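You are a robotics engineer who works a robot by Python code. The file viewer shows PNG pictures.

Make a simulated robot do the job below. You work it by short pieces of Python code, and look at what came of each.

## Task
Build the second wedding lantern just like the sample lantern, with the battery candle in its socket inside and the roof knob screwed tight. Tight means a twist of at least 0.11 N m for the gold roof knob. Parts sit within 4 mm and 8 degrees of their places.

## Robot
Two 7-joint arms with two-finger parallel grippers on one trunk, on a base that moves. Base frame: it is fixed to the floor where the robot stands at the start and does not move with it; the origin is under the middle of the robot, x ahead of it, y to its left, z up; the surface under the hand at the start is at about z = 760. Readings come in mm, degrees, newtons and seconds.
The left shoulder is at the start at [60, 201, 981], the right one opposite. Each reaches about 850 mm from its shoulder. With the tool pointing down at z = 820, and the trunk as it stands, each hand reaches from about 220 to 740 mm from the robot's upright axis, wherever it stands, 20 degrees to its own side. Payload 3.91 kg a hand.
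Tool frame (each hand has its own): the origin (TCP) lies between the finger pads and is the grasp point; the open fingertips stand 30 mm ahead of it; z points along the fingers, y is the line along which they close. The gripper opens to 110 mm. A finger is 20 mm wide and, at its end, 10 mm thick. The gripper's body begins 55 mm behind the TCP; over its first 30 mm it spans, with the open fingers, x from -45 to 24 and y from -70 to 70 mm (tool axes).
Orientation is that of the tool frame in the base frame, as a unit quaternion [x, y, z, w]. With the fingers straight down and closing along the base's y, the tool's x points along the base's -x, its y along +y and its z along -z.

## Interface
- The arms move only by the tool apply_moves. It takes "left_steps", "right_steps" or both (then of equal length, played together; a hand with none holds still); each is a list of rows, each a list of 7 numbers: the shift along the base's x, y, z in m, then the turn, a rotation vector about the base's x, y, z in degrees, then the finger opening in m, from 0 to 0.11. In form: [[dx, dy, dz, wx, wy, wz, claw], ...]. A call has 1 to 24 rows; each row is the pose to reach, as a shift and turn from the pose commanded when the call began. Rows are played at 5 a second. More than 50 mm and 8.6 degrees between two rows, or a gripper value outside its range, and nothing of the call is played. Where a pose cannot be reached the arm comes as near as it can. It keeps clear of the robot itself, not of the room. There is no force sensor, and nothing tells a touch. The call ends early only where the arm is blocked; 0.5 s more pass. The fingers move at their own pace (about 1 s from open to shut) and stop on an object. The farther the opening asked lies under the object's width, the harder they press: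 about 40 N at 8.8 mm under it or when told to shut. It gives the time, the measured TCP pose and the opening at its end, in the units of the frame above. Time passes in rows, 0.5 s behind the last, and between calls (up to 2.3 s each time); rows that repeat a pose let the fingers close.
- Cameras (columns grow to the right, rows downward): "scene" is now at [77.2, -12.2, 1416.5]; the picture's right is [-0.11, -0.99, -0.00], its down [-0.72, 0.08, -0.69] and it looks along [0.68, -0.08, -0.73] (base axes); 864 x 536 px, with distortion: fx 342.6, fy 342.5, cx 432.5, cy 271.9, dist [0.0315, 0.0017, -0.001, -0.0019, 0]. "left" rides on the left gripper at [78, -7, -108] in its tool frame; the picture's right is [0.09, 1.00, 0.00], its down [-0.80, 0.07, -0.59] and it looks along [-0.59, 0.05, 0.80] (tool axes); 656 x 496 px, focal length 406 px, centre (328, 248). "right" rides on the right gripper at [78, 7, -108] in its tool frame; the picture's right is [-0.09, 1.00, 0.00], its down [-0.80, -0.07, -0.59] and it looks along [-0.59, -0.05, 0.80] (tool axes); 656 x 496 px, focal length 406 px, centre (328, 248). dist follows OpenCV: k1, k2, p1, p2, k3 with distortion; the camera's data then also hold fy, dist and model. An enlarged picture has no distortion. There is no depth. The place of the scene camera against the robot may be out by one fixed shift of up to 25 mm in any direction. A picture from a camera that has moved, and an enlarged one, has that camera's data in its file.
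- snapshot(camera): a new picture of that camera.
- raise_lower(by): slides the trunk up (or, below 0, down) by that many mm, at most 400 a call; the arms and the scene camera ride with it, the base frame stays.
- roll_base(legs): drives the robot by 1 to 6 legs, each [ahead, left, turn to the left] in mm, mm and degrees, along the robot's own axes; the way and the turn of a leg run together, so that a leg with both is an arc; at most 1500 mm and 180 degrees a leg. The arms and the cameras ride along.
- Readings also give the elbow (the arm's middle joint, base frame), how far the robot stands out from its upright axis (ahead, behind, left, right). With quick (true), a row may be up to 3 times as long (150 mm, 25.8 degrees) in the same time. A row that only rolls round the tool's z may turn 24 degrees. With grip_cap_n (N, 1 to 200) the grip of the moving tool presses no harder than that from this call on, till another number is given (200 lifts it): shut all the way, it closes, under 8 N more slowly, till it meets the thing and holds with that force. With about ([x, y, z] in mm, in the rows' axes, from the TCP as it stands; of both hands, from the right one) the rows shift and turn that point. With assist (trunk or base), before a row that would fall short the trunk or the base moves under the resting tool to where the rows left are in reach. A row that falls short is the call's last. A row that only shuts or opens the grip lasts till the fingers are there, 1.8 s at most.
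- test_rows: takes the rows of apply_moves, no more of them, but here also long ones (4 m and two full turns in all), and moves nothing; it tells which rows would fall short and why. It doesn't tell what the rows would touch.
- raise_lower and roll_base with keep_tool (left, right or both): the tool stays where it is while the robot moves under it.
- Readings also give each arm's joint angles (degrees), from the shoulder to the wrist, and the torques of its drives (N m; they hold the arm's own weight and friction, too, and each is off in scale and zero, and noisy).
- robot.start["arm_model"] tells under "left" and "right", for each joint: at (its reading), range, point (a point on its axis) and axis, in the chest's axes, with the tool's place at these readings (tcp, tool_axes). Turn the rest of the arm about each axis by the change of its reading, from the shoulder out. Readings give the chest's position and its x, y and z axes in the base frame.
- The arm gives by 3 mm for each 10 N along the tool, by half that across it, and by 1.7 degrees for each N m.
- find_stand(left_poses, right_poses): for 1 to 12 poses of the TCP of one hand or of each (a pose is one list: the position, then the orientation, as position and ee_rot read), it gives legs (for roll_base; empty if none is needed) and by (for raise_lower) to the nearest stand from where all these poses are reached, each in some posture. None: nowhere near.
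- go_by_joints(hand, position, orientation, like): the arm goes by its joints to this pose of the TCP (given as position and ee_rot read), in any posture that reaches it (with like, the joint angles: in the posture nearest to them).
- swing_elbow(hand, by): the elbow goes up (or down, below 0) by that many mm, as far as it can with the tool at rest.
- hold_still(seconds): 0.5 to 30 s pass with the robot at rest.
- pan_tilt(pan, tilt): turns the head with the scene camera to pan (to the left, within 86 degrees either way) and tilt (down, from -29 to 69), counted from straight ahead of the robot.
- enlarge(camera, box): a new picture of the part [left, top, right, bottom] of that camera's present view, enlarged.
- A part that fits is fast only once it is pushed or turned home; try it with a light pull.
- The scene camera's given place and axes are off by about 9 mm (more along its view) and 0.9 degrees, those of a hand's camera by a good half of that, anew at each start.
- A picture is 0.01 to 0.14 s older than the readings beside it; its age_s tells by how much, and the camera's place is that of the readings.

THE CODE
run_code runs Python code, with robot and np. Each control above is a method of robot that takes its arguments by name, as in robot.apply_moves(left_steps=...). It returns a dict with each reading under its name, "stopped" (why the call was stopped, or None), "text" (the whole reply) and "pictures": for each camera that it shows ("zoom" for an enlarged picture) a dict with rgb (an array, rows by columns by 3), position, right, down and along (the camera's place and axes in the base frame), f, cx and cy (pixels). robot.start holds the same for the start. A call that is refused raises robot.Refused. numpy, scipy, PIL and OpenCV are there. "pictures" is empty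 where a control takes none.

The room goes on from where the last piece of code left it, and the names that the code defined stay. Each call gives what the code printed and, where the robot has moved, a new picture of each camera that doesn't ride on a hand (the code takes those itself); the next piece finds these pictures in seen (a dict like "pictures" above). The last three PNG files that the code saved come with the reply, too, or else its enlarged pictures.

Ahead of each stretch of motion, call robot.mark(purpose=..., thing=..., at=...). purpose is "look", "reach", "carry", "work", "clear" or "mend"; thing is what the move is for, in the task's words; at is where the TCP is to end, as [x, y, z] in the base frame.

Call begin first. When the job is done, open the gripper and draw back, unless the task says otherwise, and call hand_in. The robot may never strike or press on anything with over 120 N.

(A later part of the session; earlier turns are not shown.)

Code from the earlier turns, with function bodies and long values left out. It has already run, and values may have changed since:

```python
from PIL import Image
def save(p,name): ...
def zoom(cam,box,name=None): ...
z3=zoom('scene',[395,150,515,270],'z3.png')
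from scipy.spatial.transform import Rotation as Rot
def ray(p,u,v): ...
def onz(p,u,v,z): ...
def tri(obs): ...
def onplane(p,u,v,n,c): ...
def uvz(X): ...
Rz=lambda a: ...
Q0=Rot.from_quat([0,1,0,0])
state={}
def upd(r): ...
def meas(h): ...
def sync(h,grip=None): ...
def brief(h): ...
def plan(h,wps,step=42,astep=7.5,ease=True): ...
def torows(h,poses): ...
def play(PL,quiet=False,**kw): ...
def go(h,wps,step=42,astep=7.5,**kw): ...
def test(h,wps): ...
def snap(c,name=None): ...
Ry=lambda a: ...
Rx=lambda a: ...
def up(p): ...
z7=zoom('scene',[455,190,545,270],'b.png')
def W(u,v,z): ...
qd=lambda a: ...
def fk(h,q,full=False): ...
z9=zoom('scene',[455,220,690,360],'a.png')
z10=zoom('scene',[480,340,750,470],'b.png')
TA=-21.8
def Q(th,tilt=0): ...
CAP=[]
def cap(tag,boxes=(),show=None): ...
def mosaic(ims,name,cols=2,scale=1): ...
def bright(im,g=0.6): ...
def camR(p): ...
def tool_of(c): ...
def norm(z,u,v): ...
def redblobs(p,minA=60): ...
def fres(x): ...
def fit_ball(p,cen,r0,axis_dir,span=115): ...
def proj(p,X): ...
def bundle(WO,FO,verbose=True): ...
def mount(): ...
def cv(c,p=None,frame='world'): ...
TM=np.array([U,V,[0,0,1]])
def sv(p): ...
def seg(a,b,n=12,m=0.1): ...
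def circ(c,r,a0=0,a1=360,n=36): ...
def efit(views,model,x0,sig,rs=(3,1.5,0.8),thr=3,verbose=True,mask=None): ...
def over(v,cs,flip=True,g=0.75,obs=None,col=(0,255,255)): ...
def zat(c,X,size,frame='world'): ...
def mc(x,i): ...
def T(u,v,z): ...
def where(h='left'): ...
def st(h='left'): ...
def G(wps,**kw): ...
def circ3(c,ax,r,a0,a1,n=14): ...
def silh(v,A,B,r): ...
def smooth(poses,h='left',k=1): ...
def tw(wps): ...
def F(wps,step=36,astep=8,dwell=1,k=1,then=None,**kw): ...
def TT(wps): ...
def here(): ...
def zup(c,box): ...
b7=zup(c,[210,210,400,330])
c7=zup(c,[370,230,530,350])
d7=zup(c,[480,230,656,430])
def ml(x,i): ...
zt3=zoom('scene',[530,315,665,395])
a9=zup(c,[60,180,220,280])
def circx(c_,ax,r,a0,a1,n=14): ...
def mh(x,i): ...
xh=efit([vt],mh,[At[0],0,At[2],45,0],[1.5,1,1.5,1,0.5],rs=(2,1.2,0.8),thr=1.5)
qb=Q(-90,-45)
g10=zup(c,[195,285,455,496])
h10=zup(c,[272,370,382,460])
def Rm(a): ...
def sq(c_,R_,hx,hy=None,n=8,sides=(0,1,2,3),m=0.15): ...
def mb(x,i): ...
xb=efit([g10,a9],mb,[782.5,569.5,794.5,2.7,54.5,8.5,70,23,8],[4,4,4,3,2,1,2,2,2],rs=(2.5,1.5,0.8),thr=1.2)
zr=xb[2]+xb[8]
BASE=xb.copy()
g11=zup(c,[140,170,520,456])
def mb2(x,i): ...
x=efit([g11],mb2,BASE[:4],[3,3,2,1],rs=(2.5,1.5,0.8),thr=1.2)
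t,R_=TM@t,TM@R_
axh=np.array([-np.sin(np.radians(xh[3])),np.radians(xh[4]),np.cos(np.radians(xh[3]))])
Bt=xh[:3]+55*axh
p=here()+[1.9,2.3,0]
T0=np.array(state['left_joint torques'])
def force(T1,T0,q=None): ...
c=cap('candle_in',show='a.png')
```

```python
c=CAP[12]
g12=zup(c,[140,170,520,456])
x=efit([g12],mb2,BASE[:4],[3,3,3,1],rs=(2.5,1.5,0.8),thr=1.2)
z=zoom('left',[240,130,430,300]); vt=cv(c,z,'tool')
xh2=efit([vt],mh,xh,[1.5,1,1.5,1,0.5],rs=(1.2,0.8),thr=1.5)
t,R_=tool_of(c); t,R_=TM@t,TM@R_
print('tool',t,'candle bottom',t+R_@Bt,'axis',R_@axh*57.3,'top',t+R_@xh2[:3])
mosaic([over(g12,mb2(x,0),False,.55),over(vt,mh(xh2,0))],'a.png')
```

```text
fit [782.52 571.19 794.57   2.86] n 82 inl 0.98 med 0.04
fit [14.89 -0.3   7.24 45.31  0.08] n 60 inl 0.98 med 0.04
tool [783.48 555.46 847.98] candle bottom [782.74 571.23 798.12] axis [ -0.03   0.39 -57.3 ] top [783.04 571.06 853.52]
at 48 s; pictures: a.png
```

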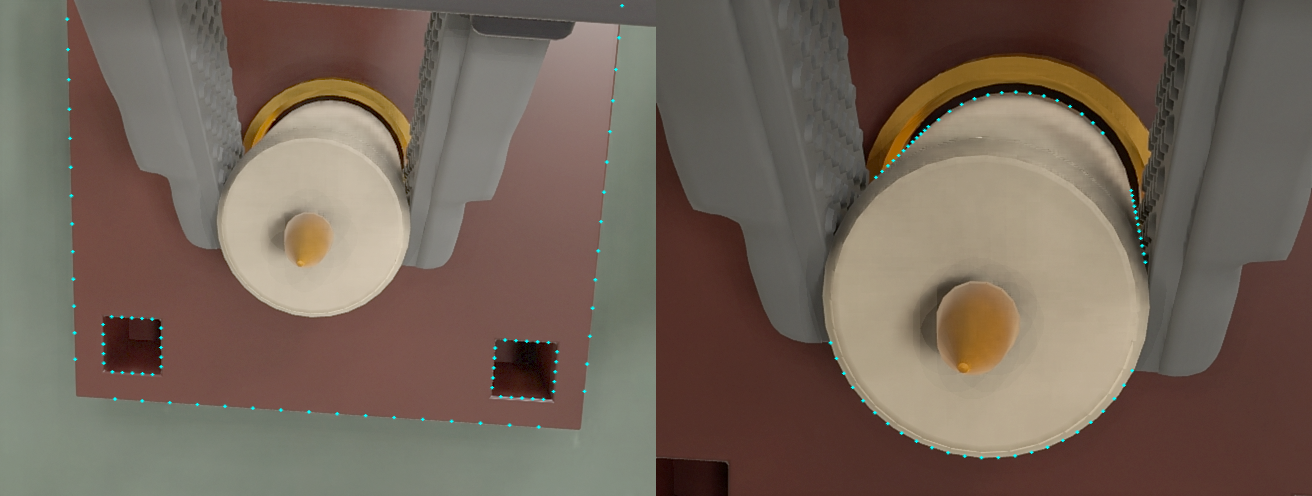

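```python
p=here()
G([(p-[0,0,8],None,None,3),(None,None,None)])
print('push',force(state['left_joint torques'],T0))
def chk_candle(tag):
    c=cap(tag)
    g=zup(c,[140,170,520,456])
    x=efit([g],mb2,BASE[:4],[3,3,3,1],rs=(2.5,1.5,0.8),thr=1.2)
    global vt
    z=zoom('left',[240,130,430,300]); vt=cv(c,z,'tool')
    x2=efit([vt],mh,xh,[1.5,1,1.5,1,0.5],rs=(1.2,0.8),thr=1.5)
    t,R_=tool_of(c); t,R_=TM@t,TM@R_
    print('tool',t,'top over base',t+R_@x2[:3]-x[:3])
chk_candle('candle_in2')
```

```text
t 48.4 at [782.83 555.12 847.4 ] ang [-89.62  46.15  -0.35] err [-1.67 -0.38 17.4 ] gap 34.6 J [53.3, 47.8, -43.8, 81.9, -33.2, 34.7, -70.6] T [-2.35, -3.66, 3.84, 1.35, 2.47, -1.01, 0.16] elb [ 624.15  261.7  1211.4 ] None
push [ -1.11  -4.13 -24.03]
13 candle_in2 cam in tool [  77.21   -4.8  -107.39] [  88  996    0 -801   70 -594 -592   53  804] ['stopped', 'text', 'taken', 'pictures']
fit [783.   571.   794.21   2.86] n 82 inl 0.99 med 0.03
fit [15.21 -0.24  7.27 46.25 -0.1 ] n 62 inl 0.98 med 0.04
tool [783.93 555.35 846.99] top over base [ 0.54  0.12 58.73]
at 48 s; pictures: scene, 154_zoom.png, 155_zoom.png
```

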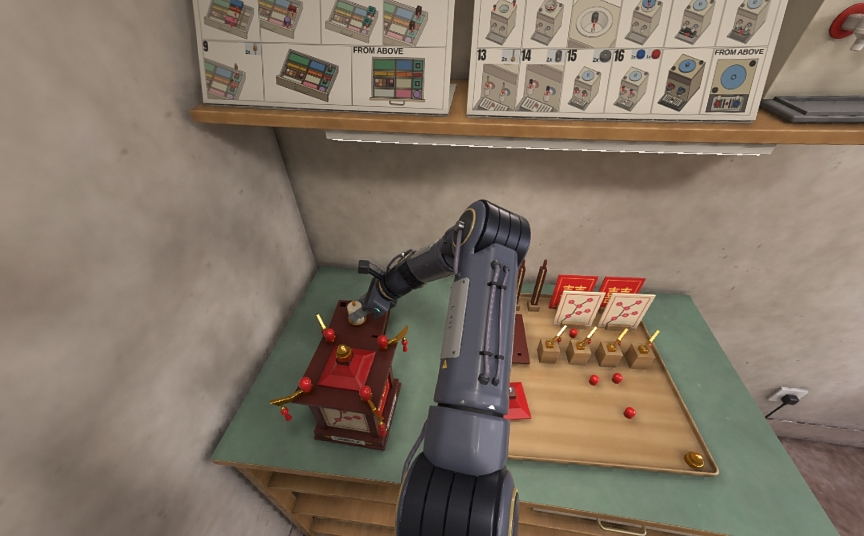

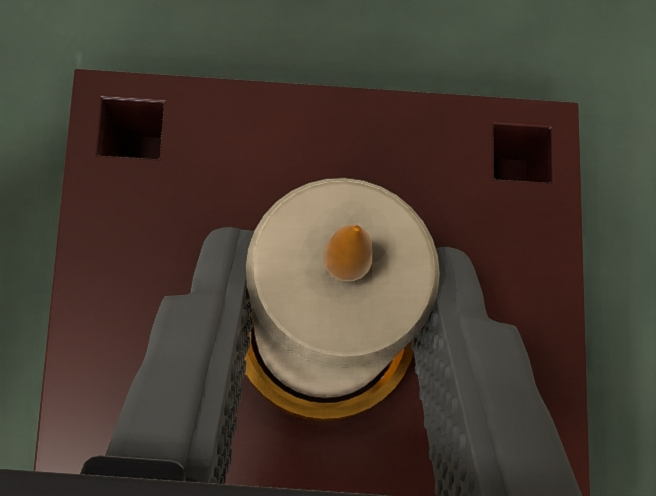

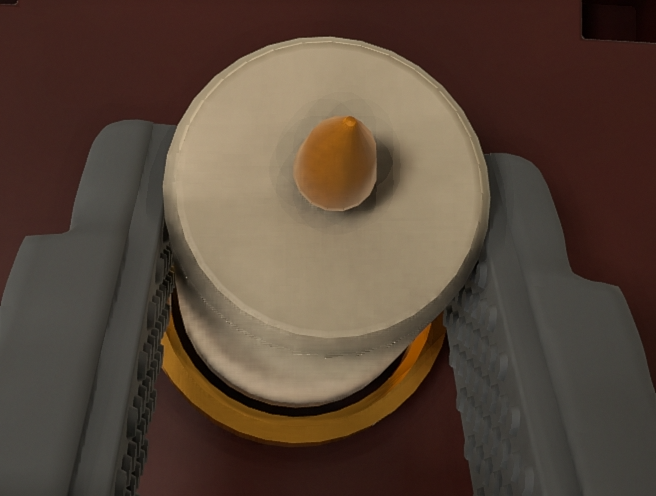

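```python
p=here(); p[2]=849
robot.mark(purpose='work',thing='try the battery candle with a light pull',at=list(W(*p)))
G([(p,None,None,5),(None,None,None)])
print('push',force(state['left_joint torques'],T0))
chk_candle('candle_pull')
```

```text
t 49.7 at [783.24 555.71 851.9 ] ang [-90.13  45.03  -0.99] err [-1.26  0.21  2.9 ] gap 34.6 J [53.8, 45.9, -42.8, 82.4, -32.9, 35.3, -72.5] T [-2.22, -14.62, -3.48, -3.22, -0.6, 0.32, 0.07] elb [ 616.24  268.02 1216.  ] None
push [-1.95 -5.02  3.66]
14 candle_pull cam in tool [  77.42   -5.59 -108.48] [  89  996    0 -801   72 -595 -592   54  804] ['stopped', 'text', 'taken', 'pictures']
fit [782.81 570.64 794.77   2.87] n 82 inl 0.99 med 0.05
fit [15.25 -0.21  7.42 46.57 -0.13] n 61 inl 0.97 med 0.04
tool [783.98 555.61 851.94] top over base [ 0.87  1.   62.73]
at 50 s; pictures: scene, 159_zoom.png, 160_zoom.png
```

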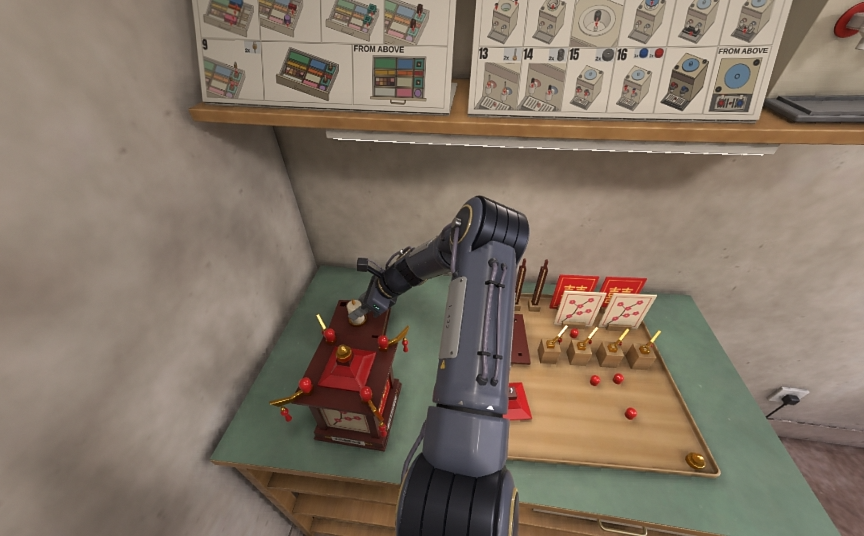

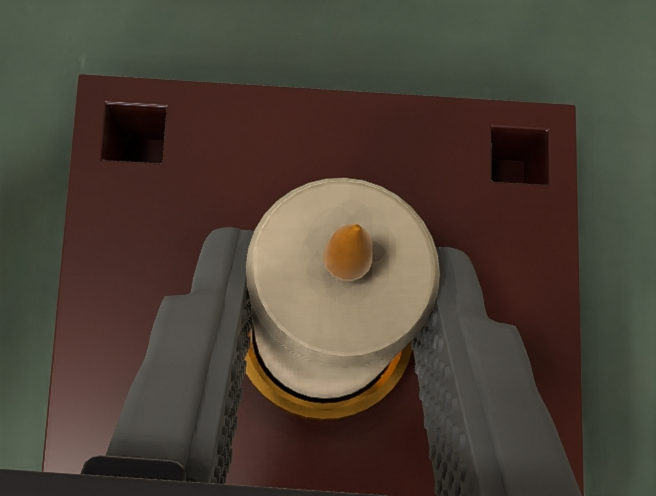

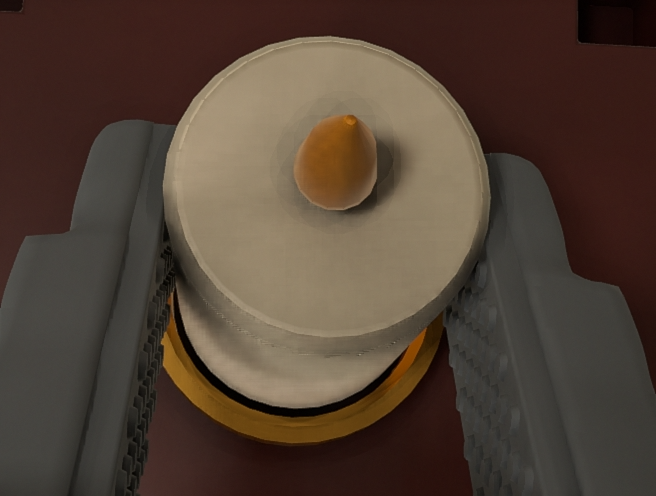

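```python
p=here(); p[2]=842
robot.mark(purpose='work',thing='seat the battery candle in its socket',at=list(W(*p)))
G([(p,None,None,4),(None,None,None)])
zs=sv(zoom('scene',[322,280,402,340]))
def mb3(x,i):
    C=np.array(x[:3]);R_=Rm(x[3]); out=[]
    out+=sq(C+R_@np.array([BASE[4],BASE[4],0]),R_,BASE[5],n=6)+sq(C+R_@np.array([-BASE[4],-BASE[4],0]),R_,BASE[5],n=6,sides=(0,))
    h=BASE[6]; P_=lambda a,b:C+R_@np.array([a,b,0])
    out+=[seg(P_(h,h),P_(h,30)),seg(P_(h,h),P_(-40,h),16),seg(P_(-60,-h),P_(-10,-h))]
    out+=[circ(C+[0,0,8.1],23.34,170,330,20),circ(C,23.34,140,230,14)]
    return out
x0=np.r_[onz(zs,*proj(zs,BASE[:3])[0],794),2.9]
im=over(zs,mb3(x0,0),False,.6); Image.fromarray(im).save('a.png')
zz=sv(z10)
def mcs(v,x,bottom=True):
    d=np.array([x[0],x[1]])-v['position'][:2]; a=np.degrees(np.arctan2(d[1],d[0])); 
    out=[circ([x[0],x[1],x[2]-0.5],x[3]-0.1,a-80,a+80,20)]
    if bottom: out+=[circ([x[0],x[1],x[4]+0.5],x[3]-0.1,a+120,a+240,14)]+silh(v,np.array([x[0],x[1],x[4]]),np.array(x[:3]),x[3])
    return out
q=onz(zz,564,314,822)
xs=efit([zz],lambda x,i:mcs(zz,x),[q[0],q[1],822,18,767],[5,5,0.01,2,5],rs=(4,2.5,1.5,0.8),thr=1.5)
print('L/r',(xs[2]-xs[4])/xs[3])
Image.fromarray(over(zz,mcs(zz,xs),False)).save('b.png')
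```

```text
t 50.4 at [785.   555.34 846.4 ] ang [-89.86  45.37  -0.67] err [ 0.5  -0.16  4.4 ] gap 34.6 J [53.8, 46.9, -43.0, 82.0, -32.9, 35.0, -71.7] T [-2.97, -12.19, -2.36, -2.55, -0.13, -0.06, 0.1] elb [ 619.65  265.4  1208.7 ] None
fit [533.76 -59.46 822.    18.51 768.75] n 56 inl 0.91 med 0.07
L/r 2.877362589164948
at 50 s; pictures: scene, a.png, b.png
```

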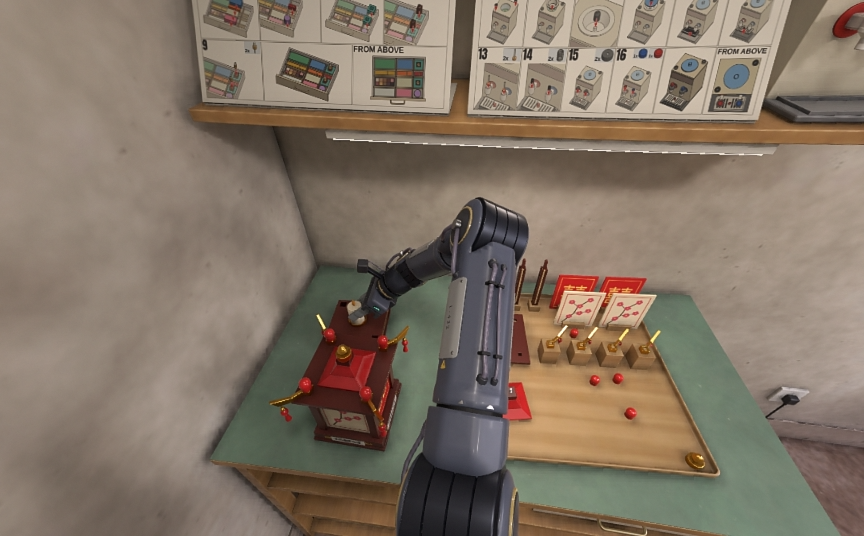

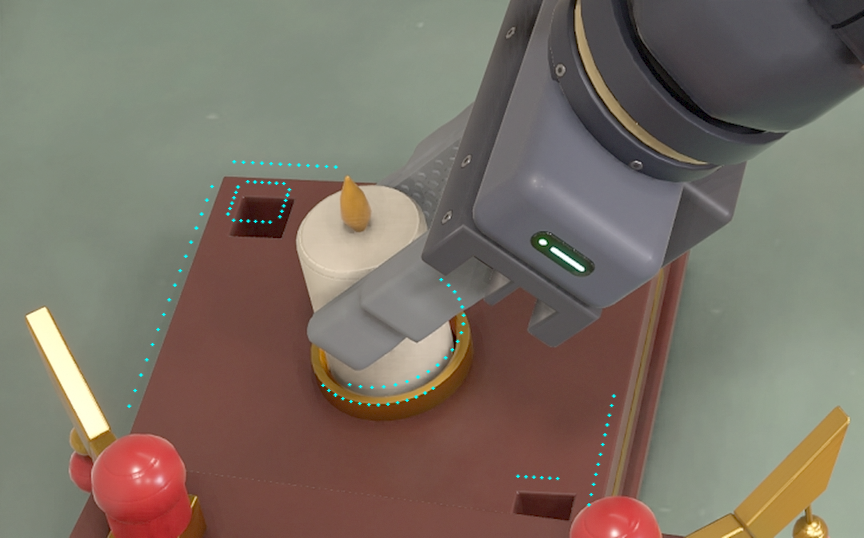

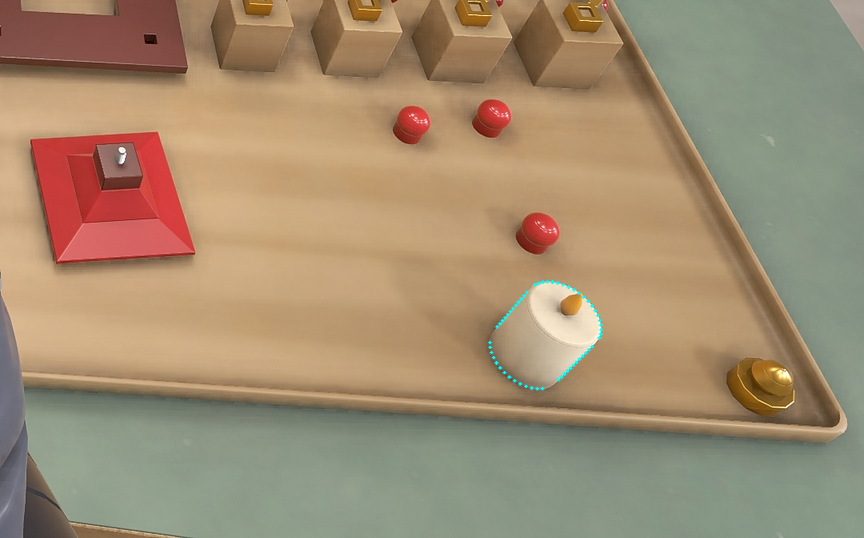

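```python
q=onz(zs,*(proj(zs,BASE[:3])[0]+[6,16]),794)
x=efit([zs],mb3,[q[0],q[1],794,2.9],[5,5,6,2],rs=(4,2.5,1.5,0.8),thr=1.2)
def mct(y,i): return [circ([x[0]+y[0],x[1]+y[1],x[2]+y[2]-0.5],y[3]-0.1,-30,130,24)]+silh(zs,np.array([x[0]+y[0],x[1]+y[1],x[2]+30]),np.array([x[0]+y[0],x[1]+y[1],x[2]+y[2]]),y[3])+silh(zs,np.array([x[0]+y[0],x[1]+y[1],x[2]+6]),np.array([x[0]+y[0],x[1]+y[1],x[2]+20]),y[3])
y=efit([zs],mct,[0.5,0,57,18.2],[0.01,1,4,0.5],rs=(2.5,1.5,0.8),thr=1.2)
Image.fromarray(over(zs,mb3(x,0)+mct(y,0),False,.6)).save('a.png')
# tray floor from things that stand on it
A7=up(cv(CAP[7]))
for n,o in dict(blk1=[(c7,222,462),(sv(zt3),0,0)]).items(): pass
print('cap foot', [onz(d7,348,455,z) for z in(764,766,768)])
```

```text
fit [775.95 565.6  794.9    3.33] n 100 inl 0.96 med 0.09
fit [ 0.5   1.83 56.7  18.23] n 55 inl 0.85 med 0.15
cap foot [array([672.45, -28.2 , 764.  ]), array([668.29, -28.6 , 766.  ]), array([664.13, -29.01, 768.  ])]
at 50 s; pictures: a.png
```

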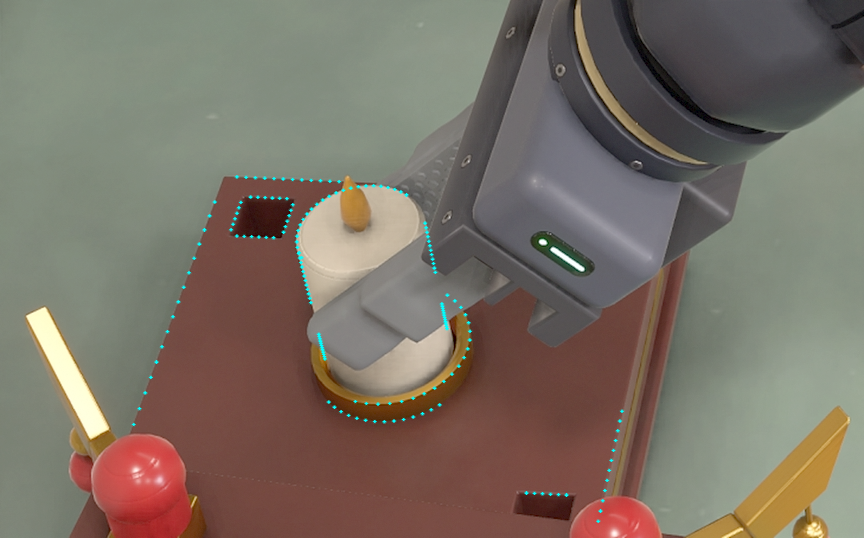

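```python
p=here()+[-0.4,-0.4,0]
P3=lambda p,z:np.array([p[0],p[1],z])
robot.mark(purpose='work',thing='press the battery candle home again and try it',at=list(W(*P3(p,845))))
G([(P3(p,856),None,None,7),(P3(p,844),None,None,5),(P3(p,823),None,None,5),(None,None,None)],grip_cap_n=40)
print('push',force(state['left_joint torques'],T0))
G([(P3(p,848.5),None,None,7),(None,None,None)])
print('push',force(state['left_joint torques'],T0))
chk_candle('candle_pull2')
```

```text
t 53.1 at [782.79 554.13 846.  ] ang [-89.44  47.23  -0.58] err [-1.31 -0.97 23.  ] gap 34.2 J [52.3, 49.1, -45.4, 81.4, -32.2, 35.0, -70.5] T [-2.94, 0.37, 8.88, 2.15, 4.18, -2.23, 0.1] elb [ 622.22  256.84 1201.4 ] None
push [  1.63  -4.52 -36.93]
t 54.3 at [782.65 555.04 853.  ] ang [-89.91  45.43  -0.79] err [-1.45 -0.06  4.5 ] gap 34.2 J [52.8, 46.2, -44.2, 82.6, -31.9, 35.1, -72.8] T [-2.79, -13.93, -3.78, -3.16, -0.61, 0.3, 0.15] elb [ 618.22  264.93 1215.3 ] None
push [-1.84 -5.23  2.92]
15 candle_pull2 cam in tool [  77.57   -5.89 -108.28] [  88  996    1 -800   72 -596 -594   52  803] ['stopped', 'text', 'taken', 'pictures']
fit [782.27 570.43 794.85   2.86] n 82 inl 0.99 med 0.04
fit [15.78 -0.23  7.22 47.52 -0.17] n 62 inl 0.98 med 0.04
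tool [783.18 555.   853.01] top over base [ 0.55  0.78 64.33]
at 54 s; pictures: scene, 168_zoom.png, 169_zoom.png
```

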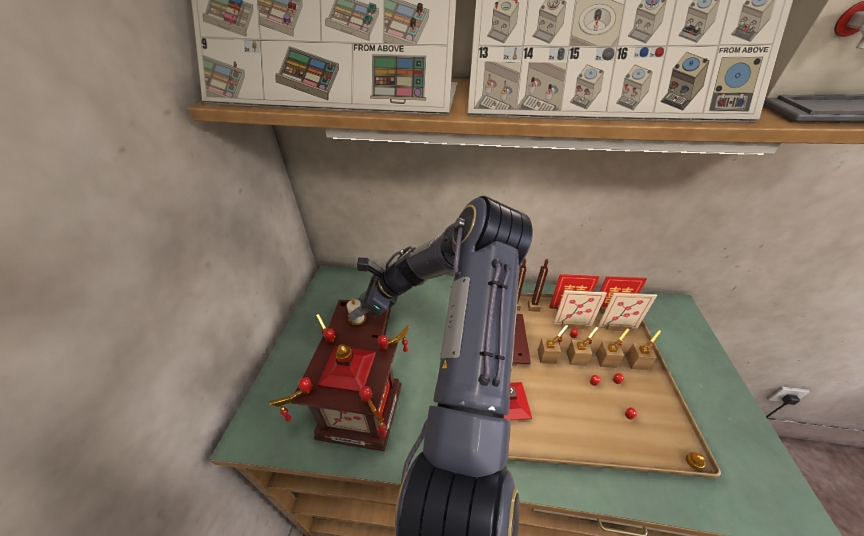

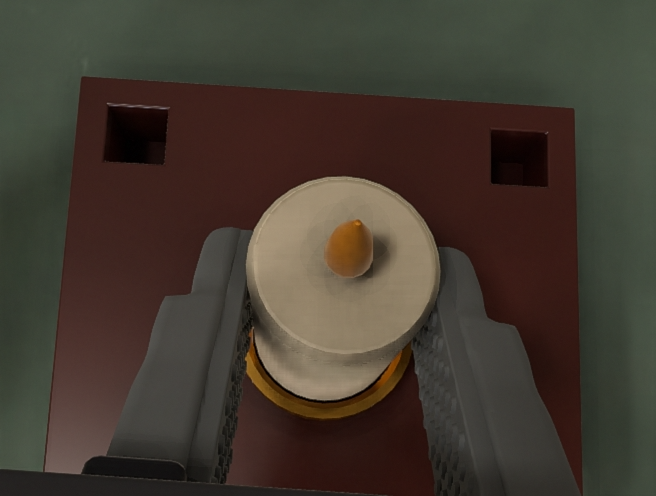

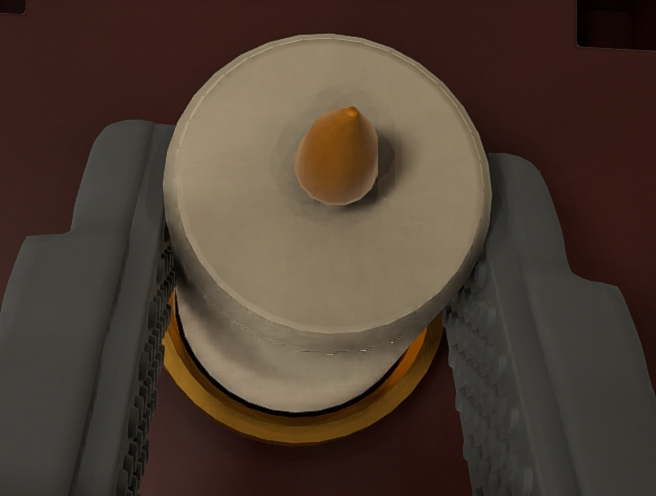

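```python
robot.mark(purpose='carry',thing='battery candle down in its socket',at=list(W(*P3(p,846))))
G([(P3(p,841.5)+[0,0.3,0],None,None,4)])
robot.mark(purpose='clear',thing='battery candle',at=list(W(790,480,930)))
G([(None,None,62)])
for n,o in dict(t1=[(z7,207,37),(z9,108,47),(z3,312,54)],t4=[(z7,614,103),(z9,369,56),(z3,586,83)],b1=[(z7,222,93),(z9,116,79),(z3,328,93)],h1=[(z7,207,406),(z9,108,262),(z3,334,309)]).items():
    X,e=tri(o);print(n,uvz(X),e)
TT([((784,500,905),qb,62),((830,400,975),Q(-45,-20),44),((875,258,978),Q(3.5),44),((900,258,895),Q(3.5),44)])
```

```text
t 54.9 at [782.4  555.92 846.1 ] ang [-89.91  45.57  -0.55] err [-1.7   0.52  4.6 ] gap 34.2 J [52.9, 47.3, -44.4, 82.4, -31.9, 34.5, -72.0] T [-2.81, -12.03, -2.64, -2.21, -0.13, 0.01, 0.11] elb [ 619.65  263.78 1213.3 ] None
t 55.7 at [783.78 555.17 843.4 ] ang [-89.92  45.18  -0.66] err [-0.32 -0.23  1.9 ] gap 62.6 J [53.1, 47.3, -44.1, 82.4, -31.7, 34.3, -72.1] T [-2.14, -14.66, -3.35, -3.08, -0.46, 0.31, 0.03] elb [ 622.05  266.68 1209.5 ] None
t1 [890.41 254.82 948.44] [1.0, 1.8, 2.1]
t4 [897.79  91.15 950.26] [0.8, 1.8, 2.0]
b1 [894.13 246.85 921.55] [1.8, 1.4, 2.2]
h1 [875.03 237.14 772.33] [1.5, 1.5, 2.1]
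every row is in reach
at 56 s; pictures: scene
```

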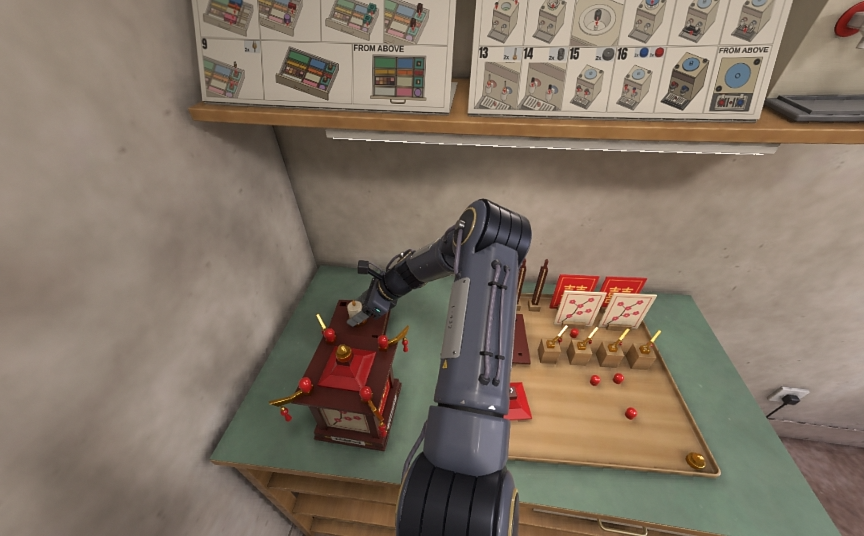

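```python
def armpts(q=None):
    q=state['left_joint angles'] if q is None else q
    tcp,Rt,pts_,ax=fk('left',q,True); C=TM@np.array(state['chest axes']).T; o=TM@np.array(state['chest position'])
    return [C@p+o for p in(pts_[1],pts_[3],pts_[5],tcp)]
def shelfdist(e,w):
    P_=e+(w-e)*np.linspace(0,1,40)[:,None]
    d=[np.hypot(np.clip(u0-P_[:,0],0,None),np.clip(z0-P_[:,2],0,None)).min() for u0,z0 in((765,1292),(775,1272))]
    return min(d)
def worst(p,R_,sh=None):
    sh=armpts()[0] if sh is None else sh
    w=np.array(p)-205*(TM@R_.apply([0,0,1])); d=np.linalg.norm(w-sh); a=(338**2-312**2+d*d)/(2*d); h=np.sqrt(max(338**2-a*a,0)); n=(w-sh)/d; upv=np.array([0,0,1])-n*n[2]; upv/=np.linalg.norm(upv)
    return round(d),round(shelfdist(sh+a*n+h*upv,w))
print(armpts())
for p_ in((852,258,930),(896,258,935),(834,627,950),(837,518,950),(850,400,950)): print(p_,worst(p_,Q(0)))
_st=st
def st(h='left'):
    _st(h); s_,e,w,t=armpts(); print('   shelf clearance of forearm axis %.0f'%shelfdist(e,w))
G([((784,540,859),qb,62,7)])
robot.mark(purpose='reach',thing='first post',at=list(W(896,258,905)))
F([((784,495,900),qb,62,20),((810,380,935),Q(-45,-20),50),((848,258,932),Q(3.5),42)],step=30,dwell=2)
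c=cap('post1_hover',show='a.png')
zc=zoom('scene',[322,280,402,340],'b.png')
```

```text
[array([ 317.99,  287.32, 1062.43]), array([ 621.55,  264.72, 1209.36]), array([785.59, 411.35, 988.03]), array([782.62, 556.71, 843.5 ])]
(852, 258, 930) (540, 85)
(896, 258, 935) (584, 84)
(834, 627, 950) (625, 105)
(837, 518, 950) (575, 86)
(850, 400, 950) (552, 76)
t 56.9 at [781.77 540.8  860.8 ] ang [-89.83  45.07  -0.69] err [-2.23  0.8   1.8 ] gap 62.6 J [50.2, 44.7, -44.9, 84.3, -32.4, 36.0, -71.8] T [-2.41, -14.03, -3.44, -3.32, -0.54, 0.33, 0.02] elb [ 614.9   256.82 1223.  ] None
   shelf clearance of forearm axis 157
t 61.4 at [846.28 256.74 932.6 ] ang [ 3.49  0.33 -0.87] err [-1.72 -1.26  0.6 ] gap 42.5 J [36.3, 36.1, -40.3, 69.1, 17.5, 63.7, -4.2] T [-4.45, -13.7, -1.28, -4.76, 0.02, 0.11, 0.04] elb [ 568.44  226.5  1275.5 ] None
   shelf clearance of forearm axis 87
16 post1_hover cam in tool [  75.61   -6.44 -108.69] [  86  996    0 -801   69 -594 -592   51  804] ['stopped', 'text', 'taken', 'pictures']
at 61 s; pictures: scene, a.png, b.png
```

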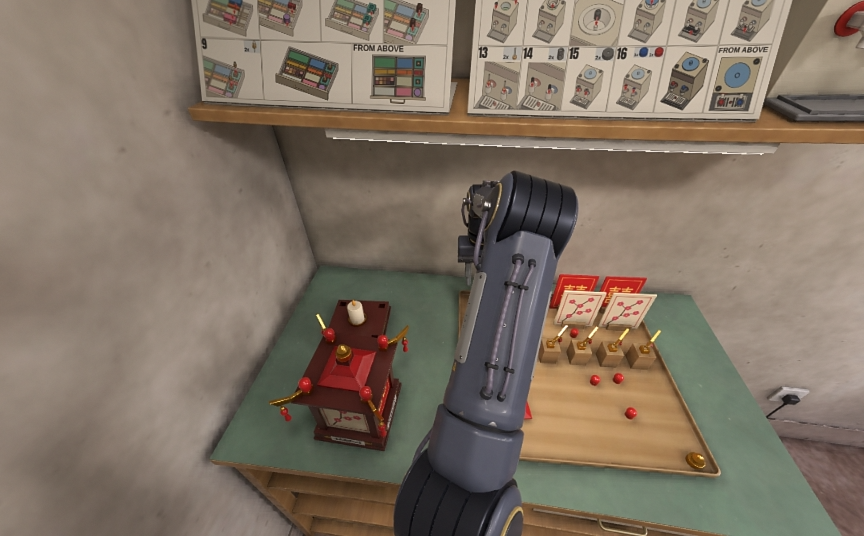

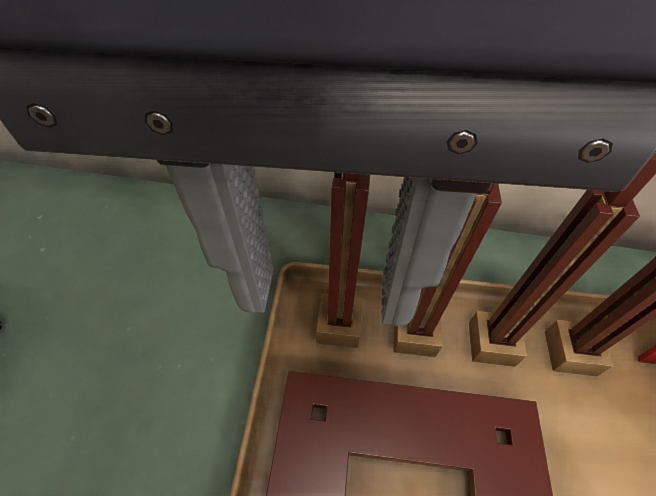

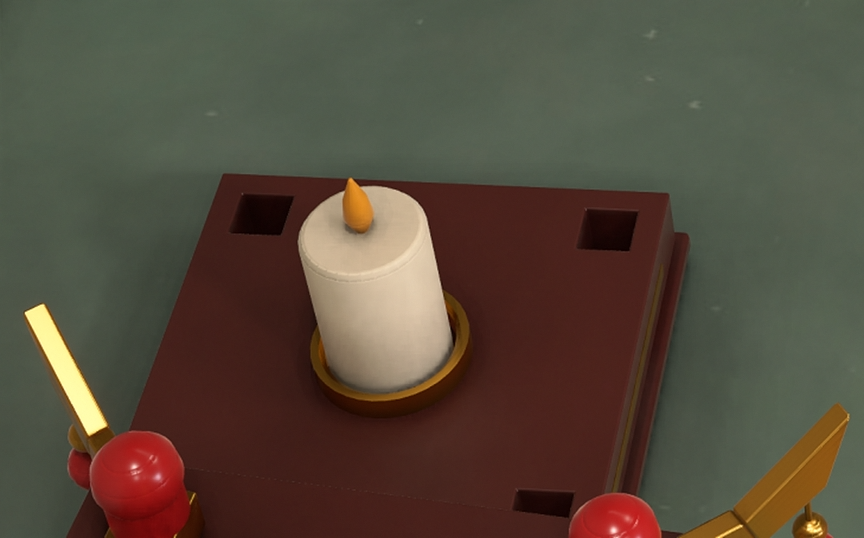

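```python
c=CAP[16]
p16a=zup(c,[290,275,400,358]); p16b=zup(c,[295,165,405,248]); p16c=zup(c,[240,165,500,362]); p16d=zup(c,[450,180,656,385]); p16e=zup(c,[262,355,562,496])
mosaic([bright(x['rgb'],.6) for x in(p16a,p16b,p16c,p16d)],'a.png')
```

```text
at 61 s; pictures: a.png
```

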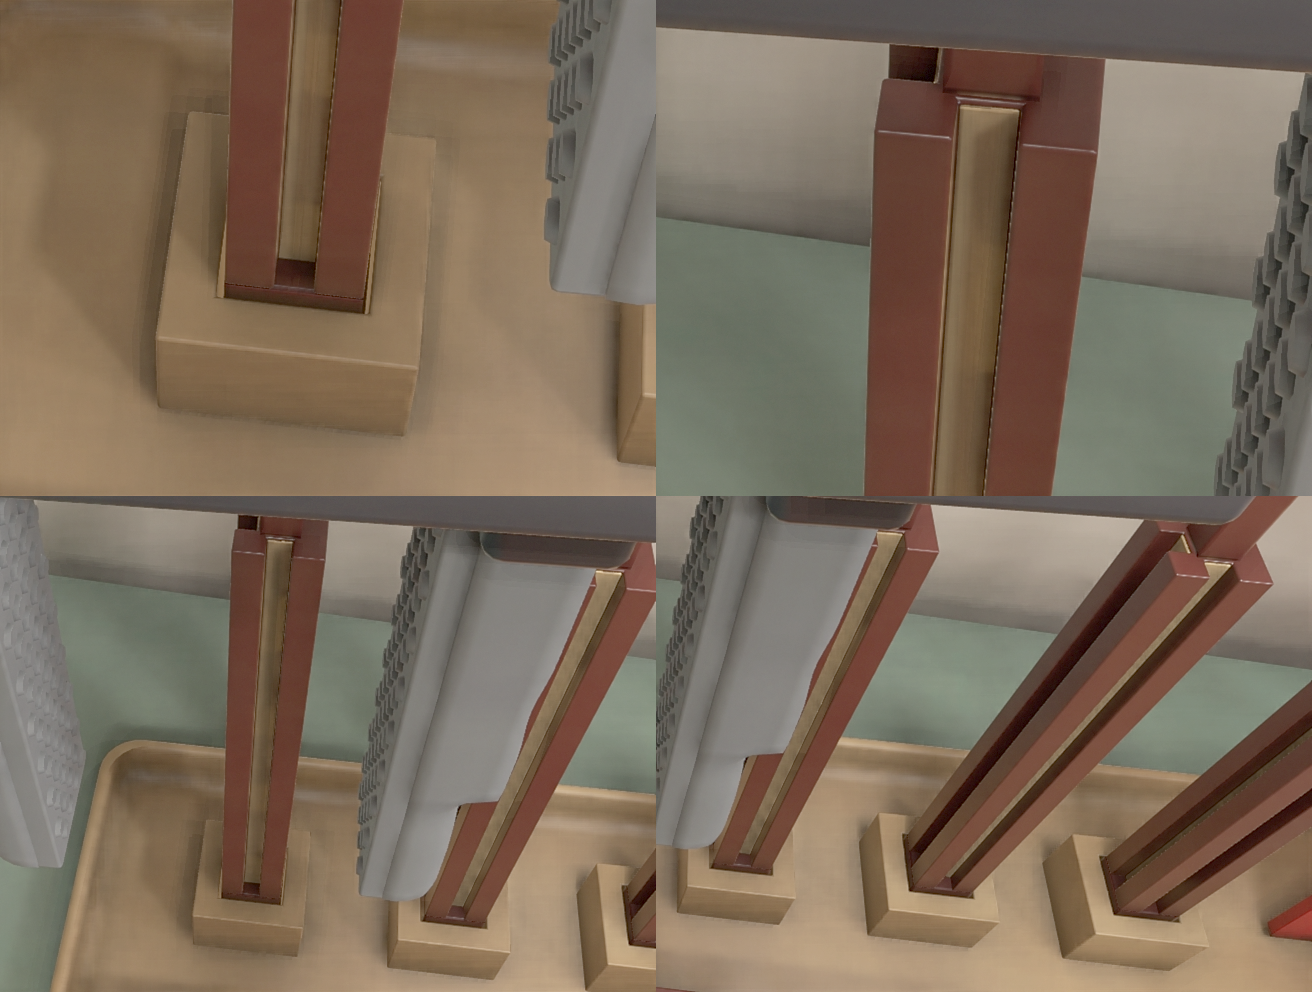

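```python
def postedges(C,R_,h,z0,z1,faces,n=10,groove=2.5):
    """C: point on the axis at plug top; faces: list of face normals (in post axes) whose two upright edges are used"""
    out=[]
    for f_,grooved in faces:
        f_=np.array([*f_,0.]); t=np.array([-f_[1],f_[0],0])
        for s_ in([-h,h]+([-groove,groove] if grooved else [])):
            q=f_*h+t*s_; out.append(seg(C+R_@(q+[0,0,z0]),C+R_@(q+[0,0,z1]),n,0.03))
    return out
def Rl(yaw,lu,lv): return Rot.from_rotvec([-lv,lu,0],degrees=True).as_matrix()@Rm(yaw)
vs=[p16a,p16b,p16c,b7]
def mp(x,i):
    C=np.array(x[:3]);R_=Rl(x[3],x[6],x[7]);h=x[5];Lb=x[4]; P_=lambda a,b,z:C+R_@np.array([a,b,z])
    if i==0: return postedges(C,R_,h,3,45,[((-1,0),True)])+[seg(P_(-h,-2,0),P_(-h,2,0),4)]
    if i==1: return postedges(C,R_,h,Lb-35,Lb-1,[((-1,0),False)])+[seg(P_(-h,-h,Lb),P_(-h,-3,Lb),5),seg(P_(-h,3,Lb),P_(-h,h,Lb),5)]
    if i==2: return postedges(C,R_,h,3,Lb-2,[((-1,0),False)],n=20)
    return [seg(P_(-h,h,3),P_(-h,h,55)),seg(P_(h,-h,3),P_(h,-h,55))]
print(onz(p16a,295,290,785),onz(p16b,330,143,917),onz(b7,455,190,785))
print(tri([(p16a,405,435),(b7,467,226)]))
xp=efit(vs,mp,[895,256,785,3.5,132,8,0,0],[5,3,4,2,6,0.3,0.5,0.5],rs=(4,2.5,1.5,0.8),thr=1.2)
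mosaic([over(v,mp(xp,i),False,.6) for i,v in enumerate(vs)],'a.png')
```

```text
[892.85 253.1  785.  ] [890.9  253.39 917.  ] [895.89 248.69 785.  ]
(array([883.94, 236.52, 773.66]), [2.3, 2.3])
fit [885.61 252.63 810.94   2.78 118.64   7.01   0.11   0.16] n 125 inl 0.83 med 0.04
at 61 s; pictures: a.png
```

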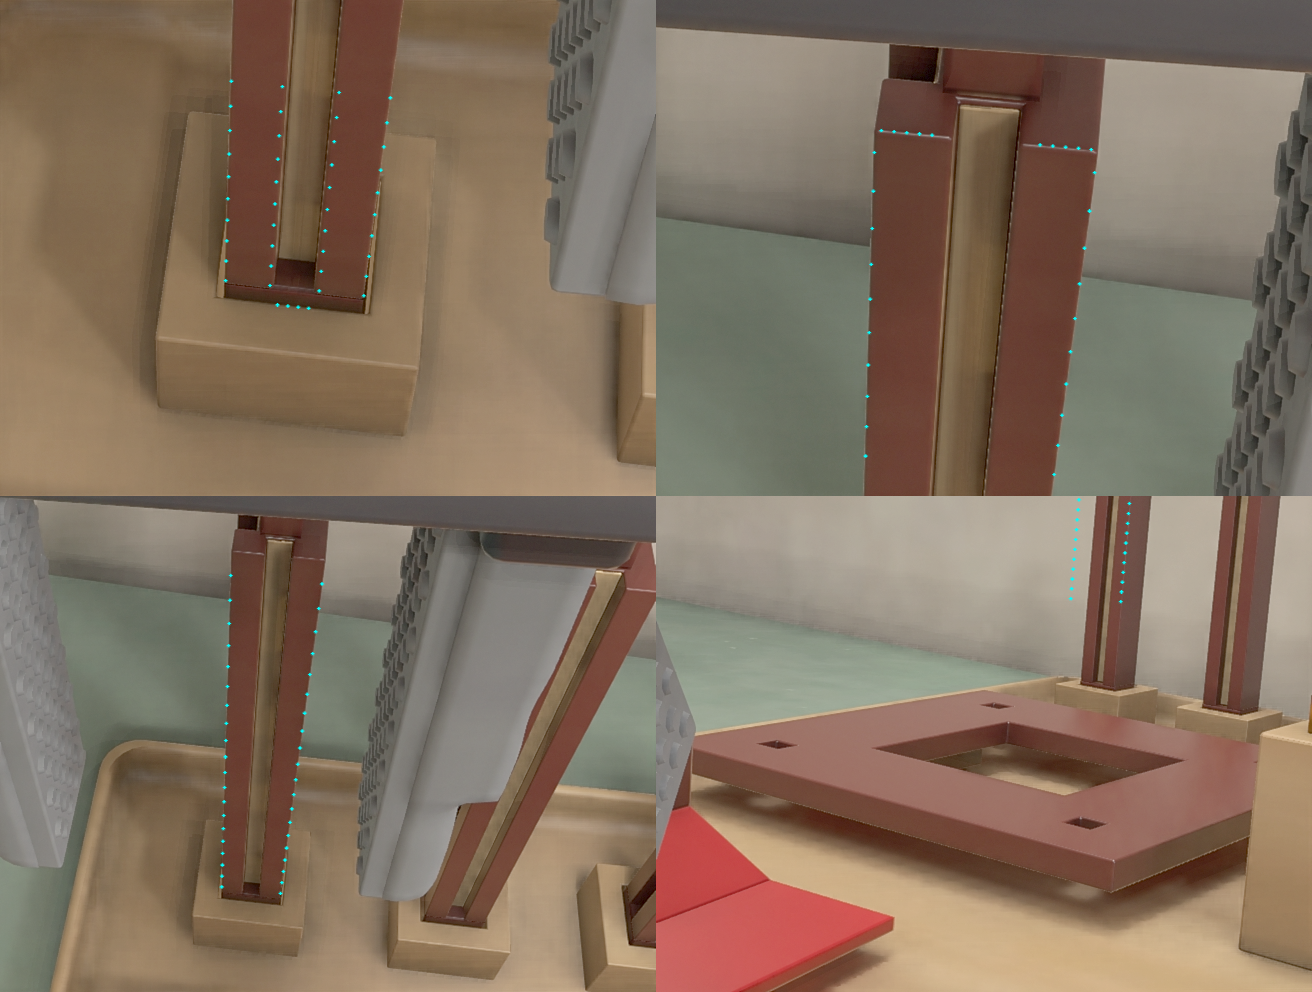

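```python
xp=efit(vs,mp,[900,253.6,787,3.5,130,7.9,0,0],[3,2,3,2,4,0.15,0.5,0.5],rs=(1.5,1.0,0.6),thr=1.2)
mosaic([over(v,mp(xp,i),False,.6) for i,v in enumerate(vs)],'a.png')
# frame corners from the two hand views as a check of heights
print([tri([(b7,*a),(up(cv(CAP[16])),*b)]) for a,b in [((340,209),(319,412)),((322,194),(288,372))]])
print(tri([(b7,352,228),(up(cv(CAP[16])),348,453)]))
```

```text
fit [900.72 253.75 786.01   3.61 129.77   7.88  -0.18   0.12] n 137 inl 0.90 med 0.05
[(array([833.96, 256.53, 782.19]), [0.1, 0.1]), (array([854.37, 280.86, 781.78]), [0.9, 0.9])]
(array([814.97, 236.11, 781.01]), [0.1, 0.1])
at 61 s; pictures: a.png
```

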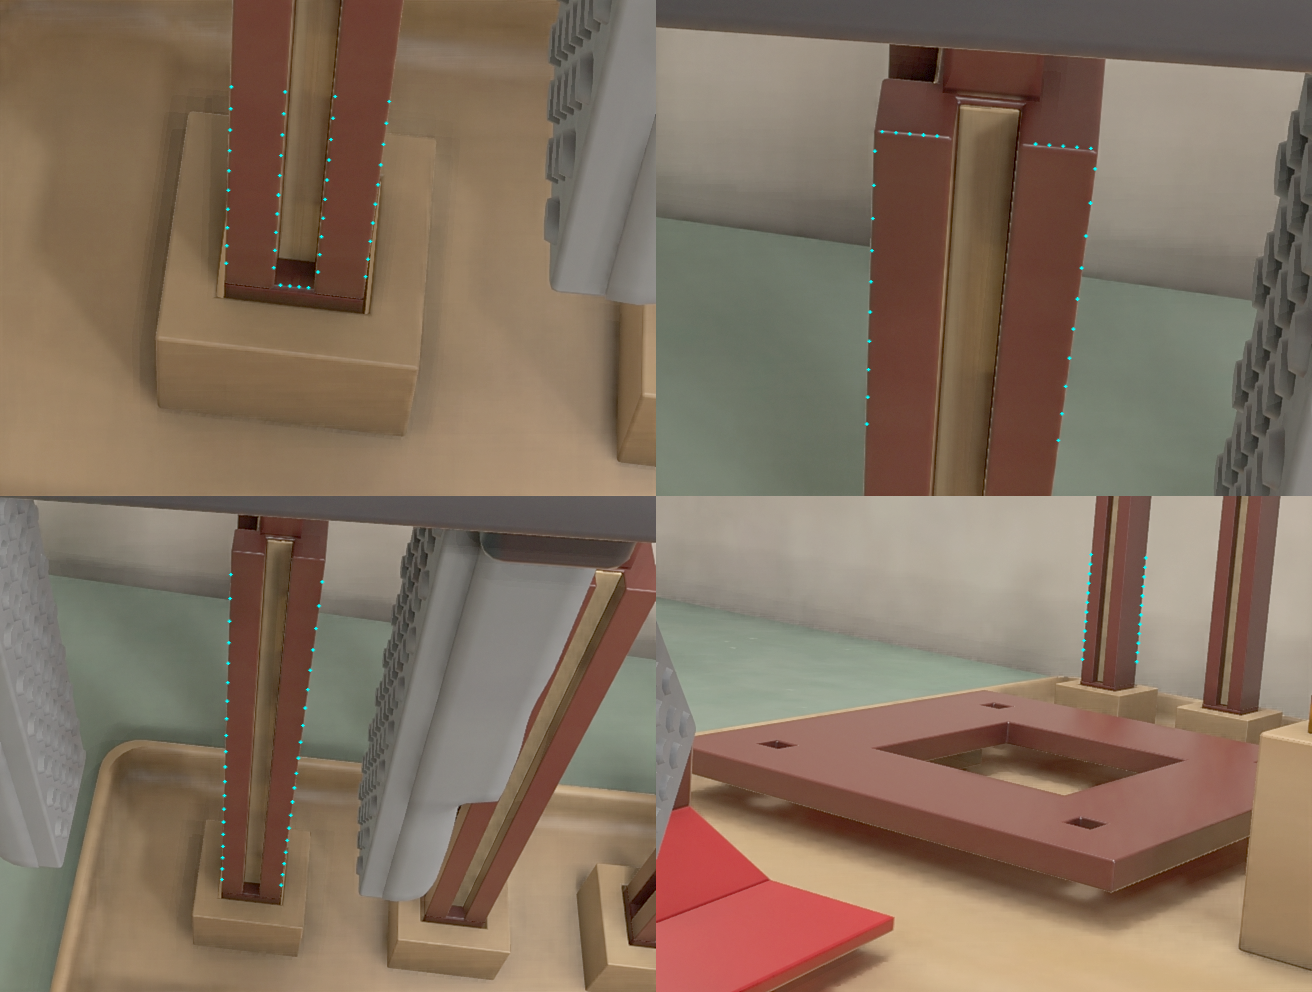

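```python
def truepose(c=None):
    c=CAP[-1] if c is None else c
    t,R_=tool_of(c); return TM@t,Rot.from_matrix(R_)
def perr(c=None):
    c=CAP[-1] if c is None else c
    t,R_=truepose(c); return t-uvz(c['cmd'][0]),R_*c['cmd'][1].inv()
def comp(p,R_,e=None):
    e=perr() if e is None else e
    return np.array(p,float)-e[0],e[1].inv()*R_
def show_err(c=None):
    e=perr(c); t,R_=truepose(c); print('true',t,'ang',(Rz(-TA)*R_*Q0.inv()).as_euler('ZYX',degrees=True),'err',e[0],TM@e[1].as_rotvec(degrees=True))
show_err()
p,R_=comp([900.7,253.75,902],Q(3.6))
F([(p+[-26,-1.6,10],R_,38)],step=14,dwell=0,then=[(p,R_,38,7),(None,None,None)])
c=cap('post1_pre',show='a.png'); show_err()
```

```text
true [847.2  257.02 932.79] ang [ 3.43  0.39 -0.88] err [-0.8  -0.98  0.79] [-0.91  0.34 -0.07]
t 63.8 at [899.07 253.73 902.3 ] ang [ 3.74 -0.24 -0.08] err [-2.43 -1.    1.09] gap 38.4 J [43.5, 46.9, -37.8, 52.1, 20.5, 68.6, -2.5] T [-5.8, -16.51, -1.65, -4.49, -0.02, -0.01, 0.06] elb [ 610.14  225.62 1220.4 ] None
   shelf clearance of forearm axis 108
17 post1_pre cam in tool [  74.3    -5.06 -108.31] [  88  996    1 -802   72 -593 -591   51  805] ['stopped', 'text', 'taken', 'pictures']
true [900.57 254.76 902.3 ] ang [ 3.75 -0.15 -0.12] err [-0.93  0.03  1.09] [-1.02  0.17  0.08]
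at 64 s; pictures: scene, a.png
```

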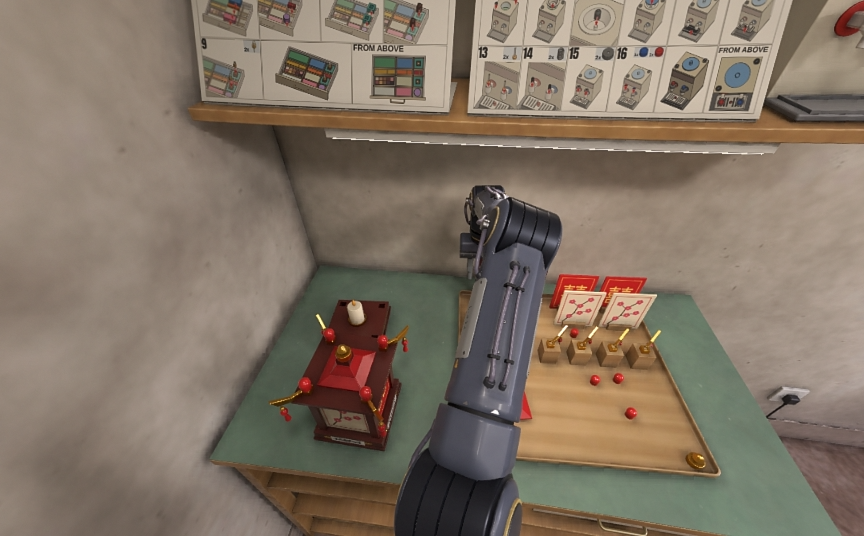

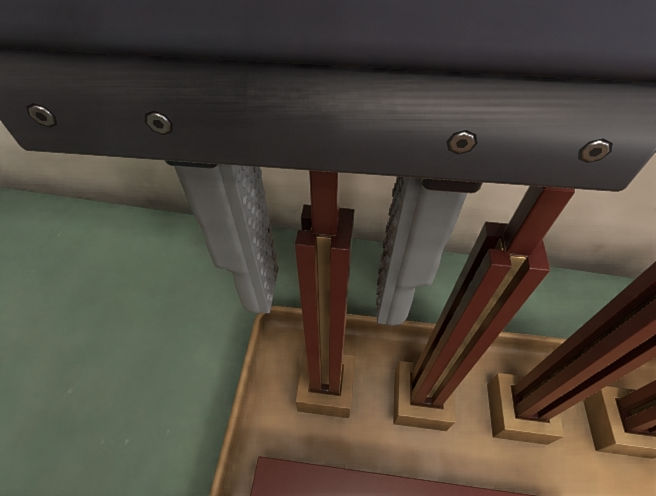

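```python
FL_=np.diag([-1.,1,-1])
def hv(c,p=None):
    """upright picture with the camera in hand axes (X away from the camera, Y left, Z up along the tool)"""
    v=cv(c,p,'tool')
    for k in('position','right','down','along'): v[k]=FL_@v[k]
    return up(v)
def hz(c,box):
    l,t,r_,b=box; z=zoom('left',[656-r_,496-b,656-l,496-t]); c['z'].append(z); return hv(c,z)
def hpose(c=None):
    t,R_=truepose(c); return t,TM@R_.as_matrix()@FL_
PH,PL=7.88,129.8
def post_in_hand(c,x0=(0,0,14,0,0,0),name=None,sig=(2,2,2,1.5,1,1)):
    vs=[hz(c,[270,195,380,278]),hz(c,[200,225,450,414]),hz(c,[272,335,382,418])]
    def m(x,i):
        Ct=np.array(x[:3]);R_=Rl(x[3],x[4],x[5]);h=PH; P_=lambda a,b,z:Ct+R_@np.array([a,b,z])
        if i==0: return postedges(Ct,R_,h,-22,-1,[((-1,0),True)],n=6,groove=2.55)+[seg(P_(-h,-h,0),P_(-h,-3,0),5),seg(P_(-h,3,0),P_(-h,h,0),5),seg(P_(h,-h,0),P_(h,-5,0),3),seg(P_(h,5,0),P_(h,h,0),3)]
        if i==1: return postedges(Ct,R_,h,-PL+3,-45,[((-1,0),False)],n=14)
        return postedges(Ct,R_,h,-PL+2,-PL+45,[((-1,0),True)],n=8,groove=2.55)+[seg(P_(-h,-2,-PL),P_(-h,2,-PL),6)]
    x=efit(vs,m,x0,sig,rs=(1.8,1.0,0.5),thr=1.2)
    if name: mosaic([over(v,m(x,i),False,.6) for i,v in enumerate(vs)],name,cols=3,scale=0.8)
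    return x,vs
x,vs=post_in_hand(CAP[17],(0,-0.5,14,0,0,0),'a.png')
```

```text
fit [-0.69 -0.4  12.79 -0.96  0.01 -0.02] n 89 inl 0.82 med 0.09
at 64 s; pictures: a.png
```

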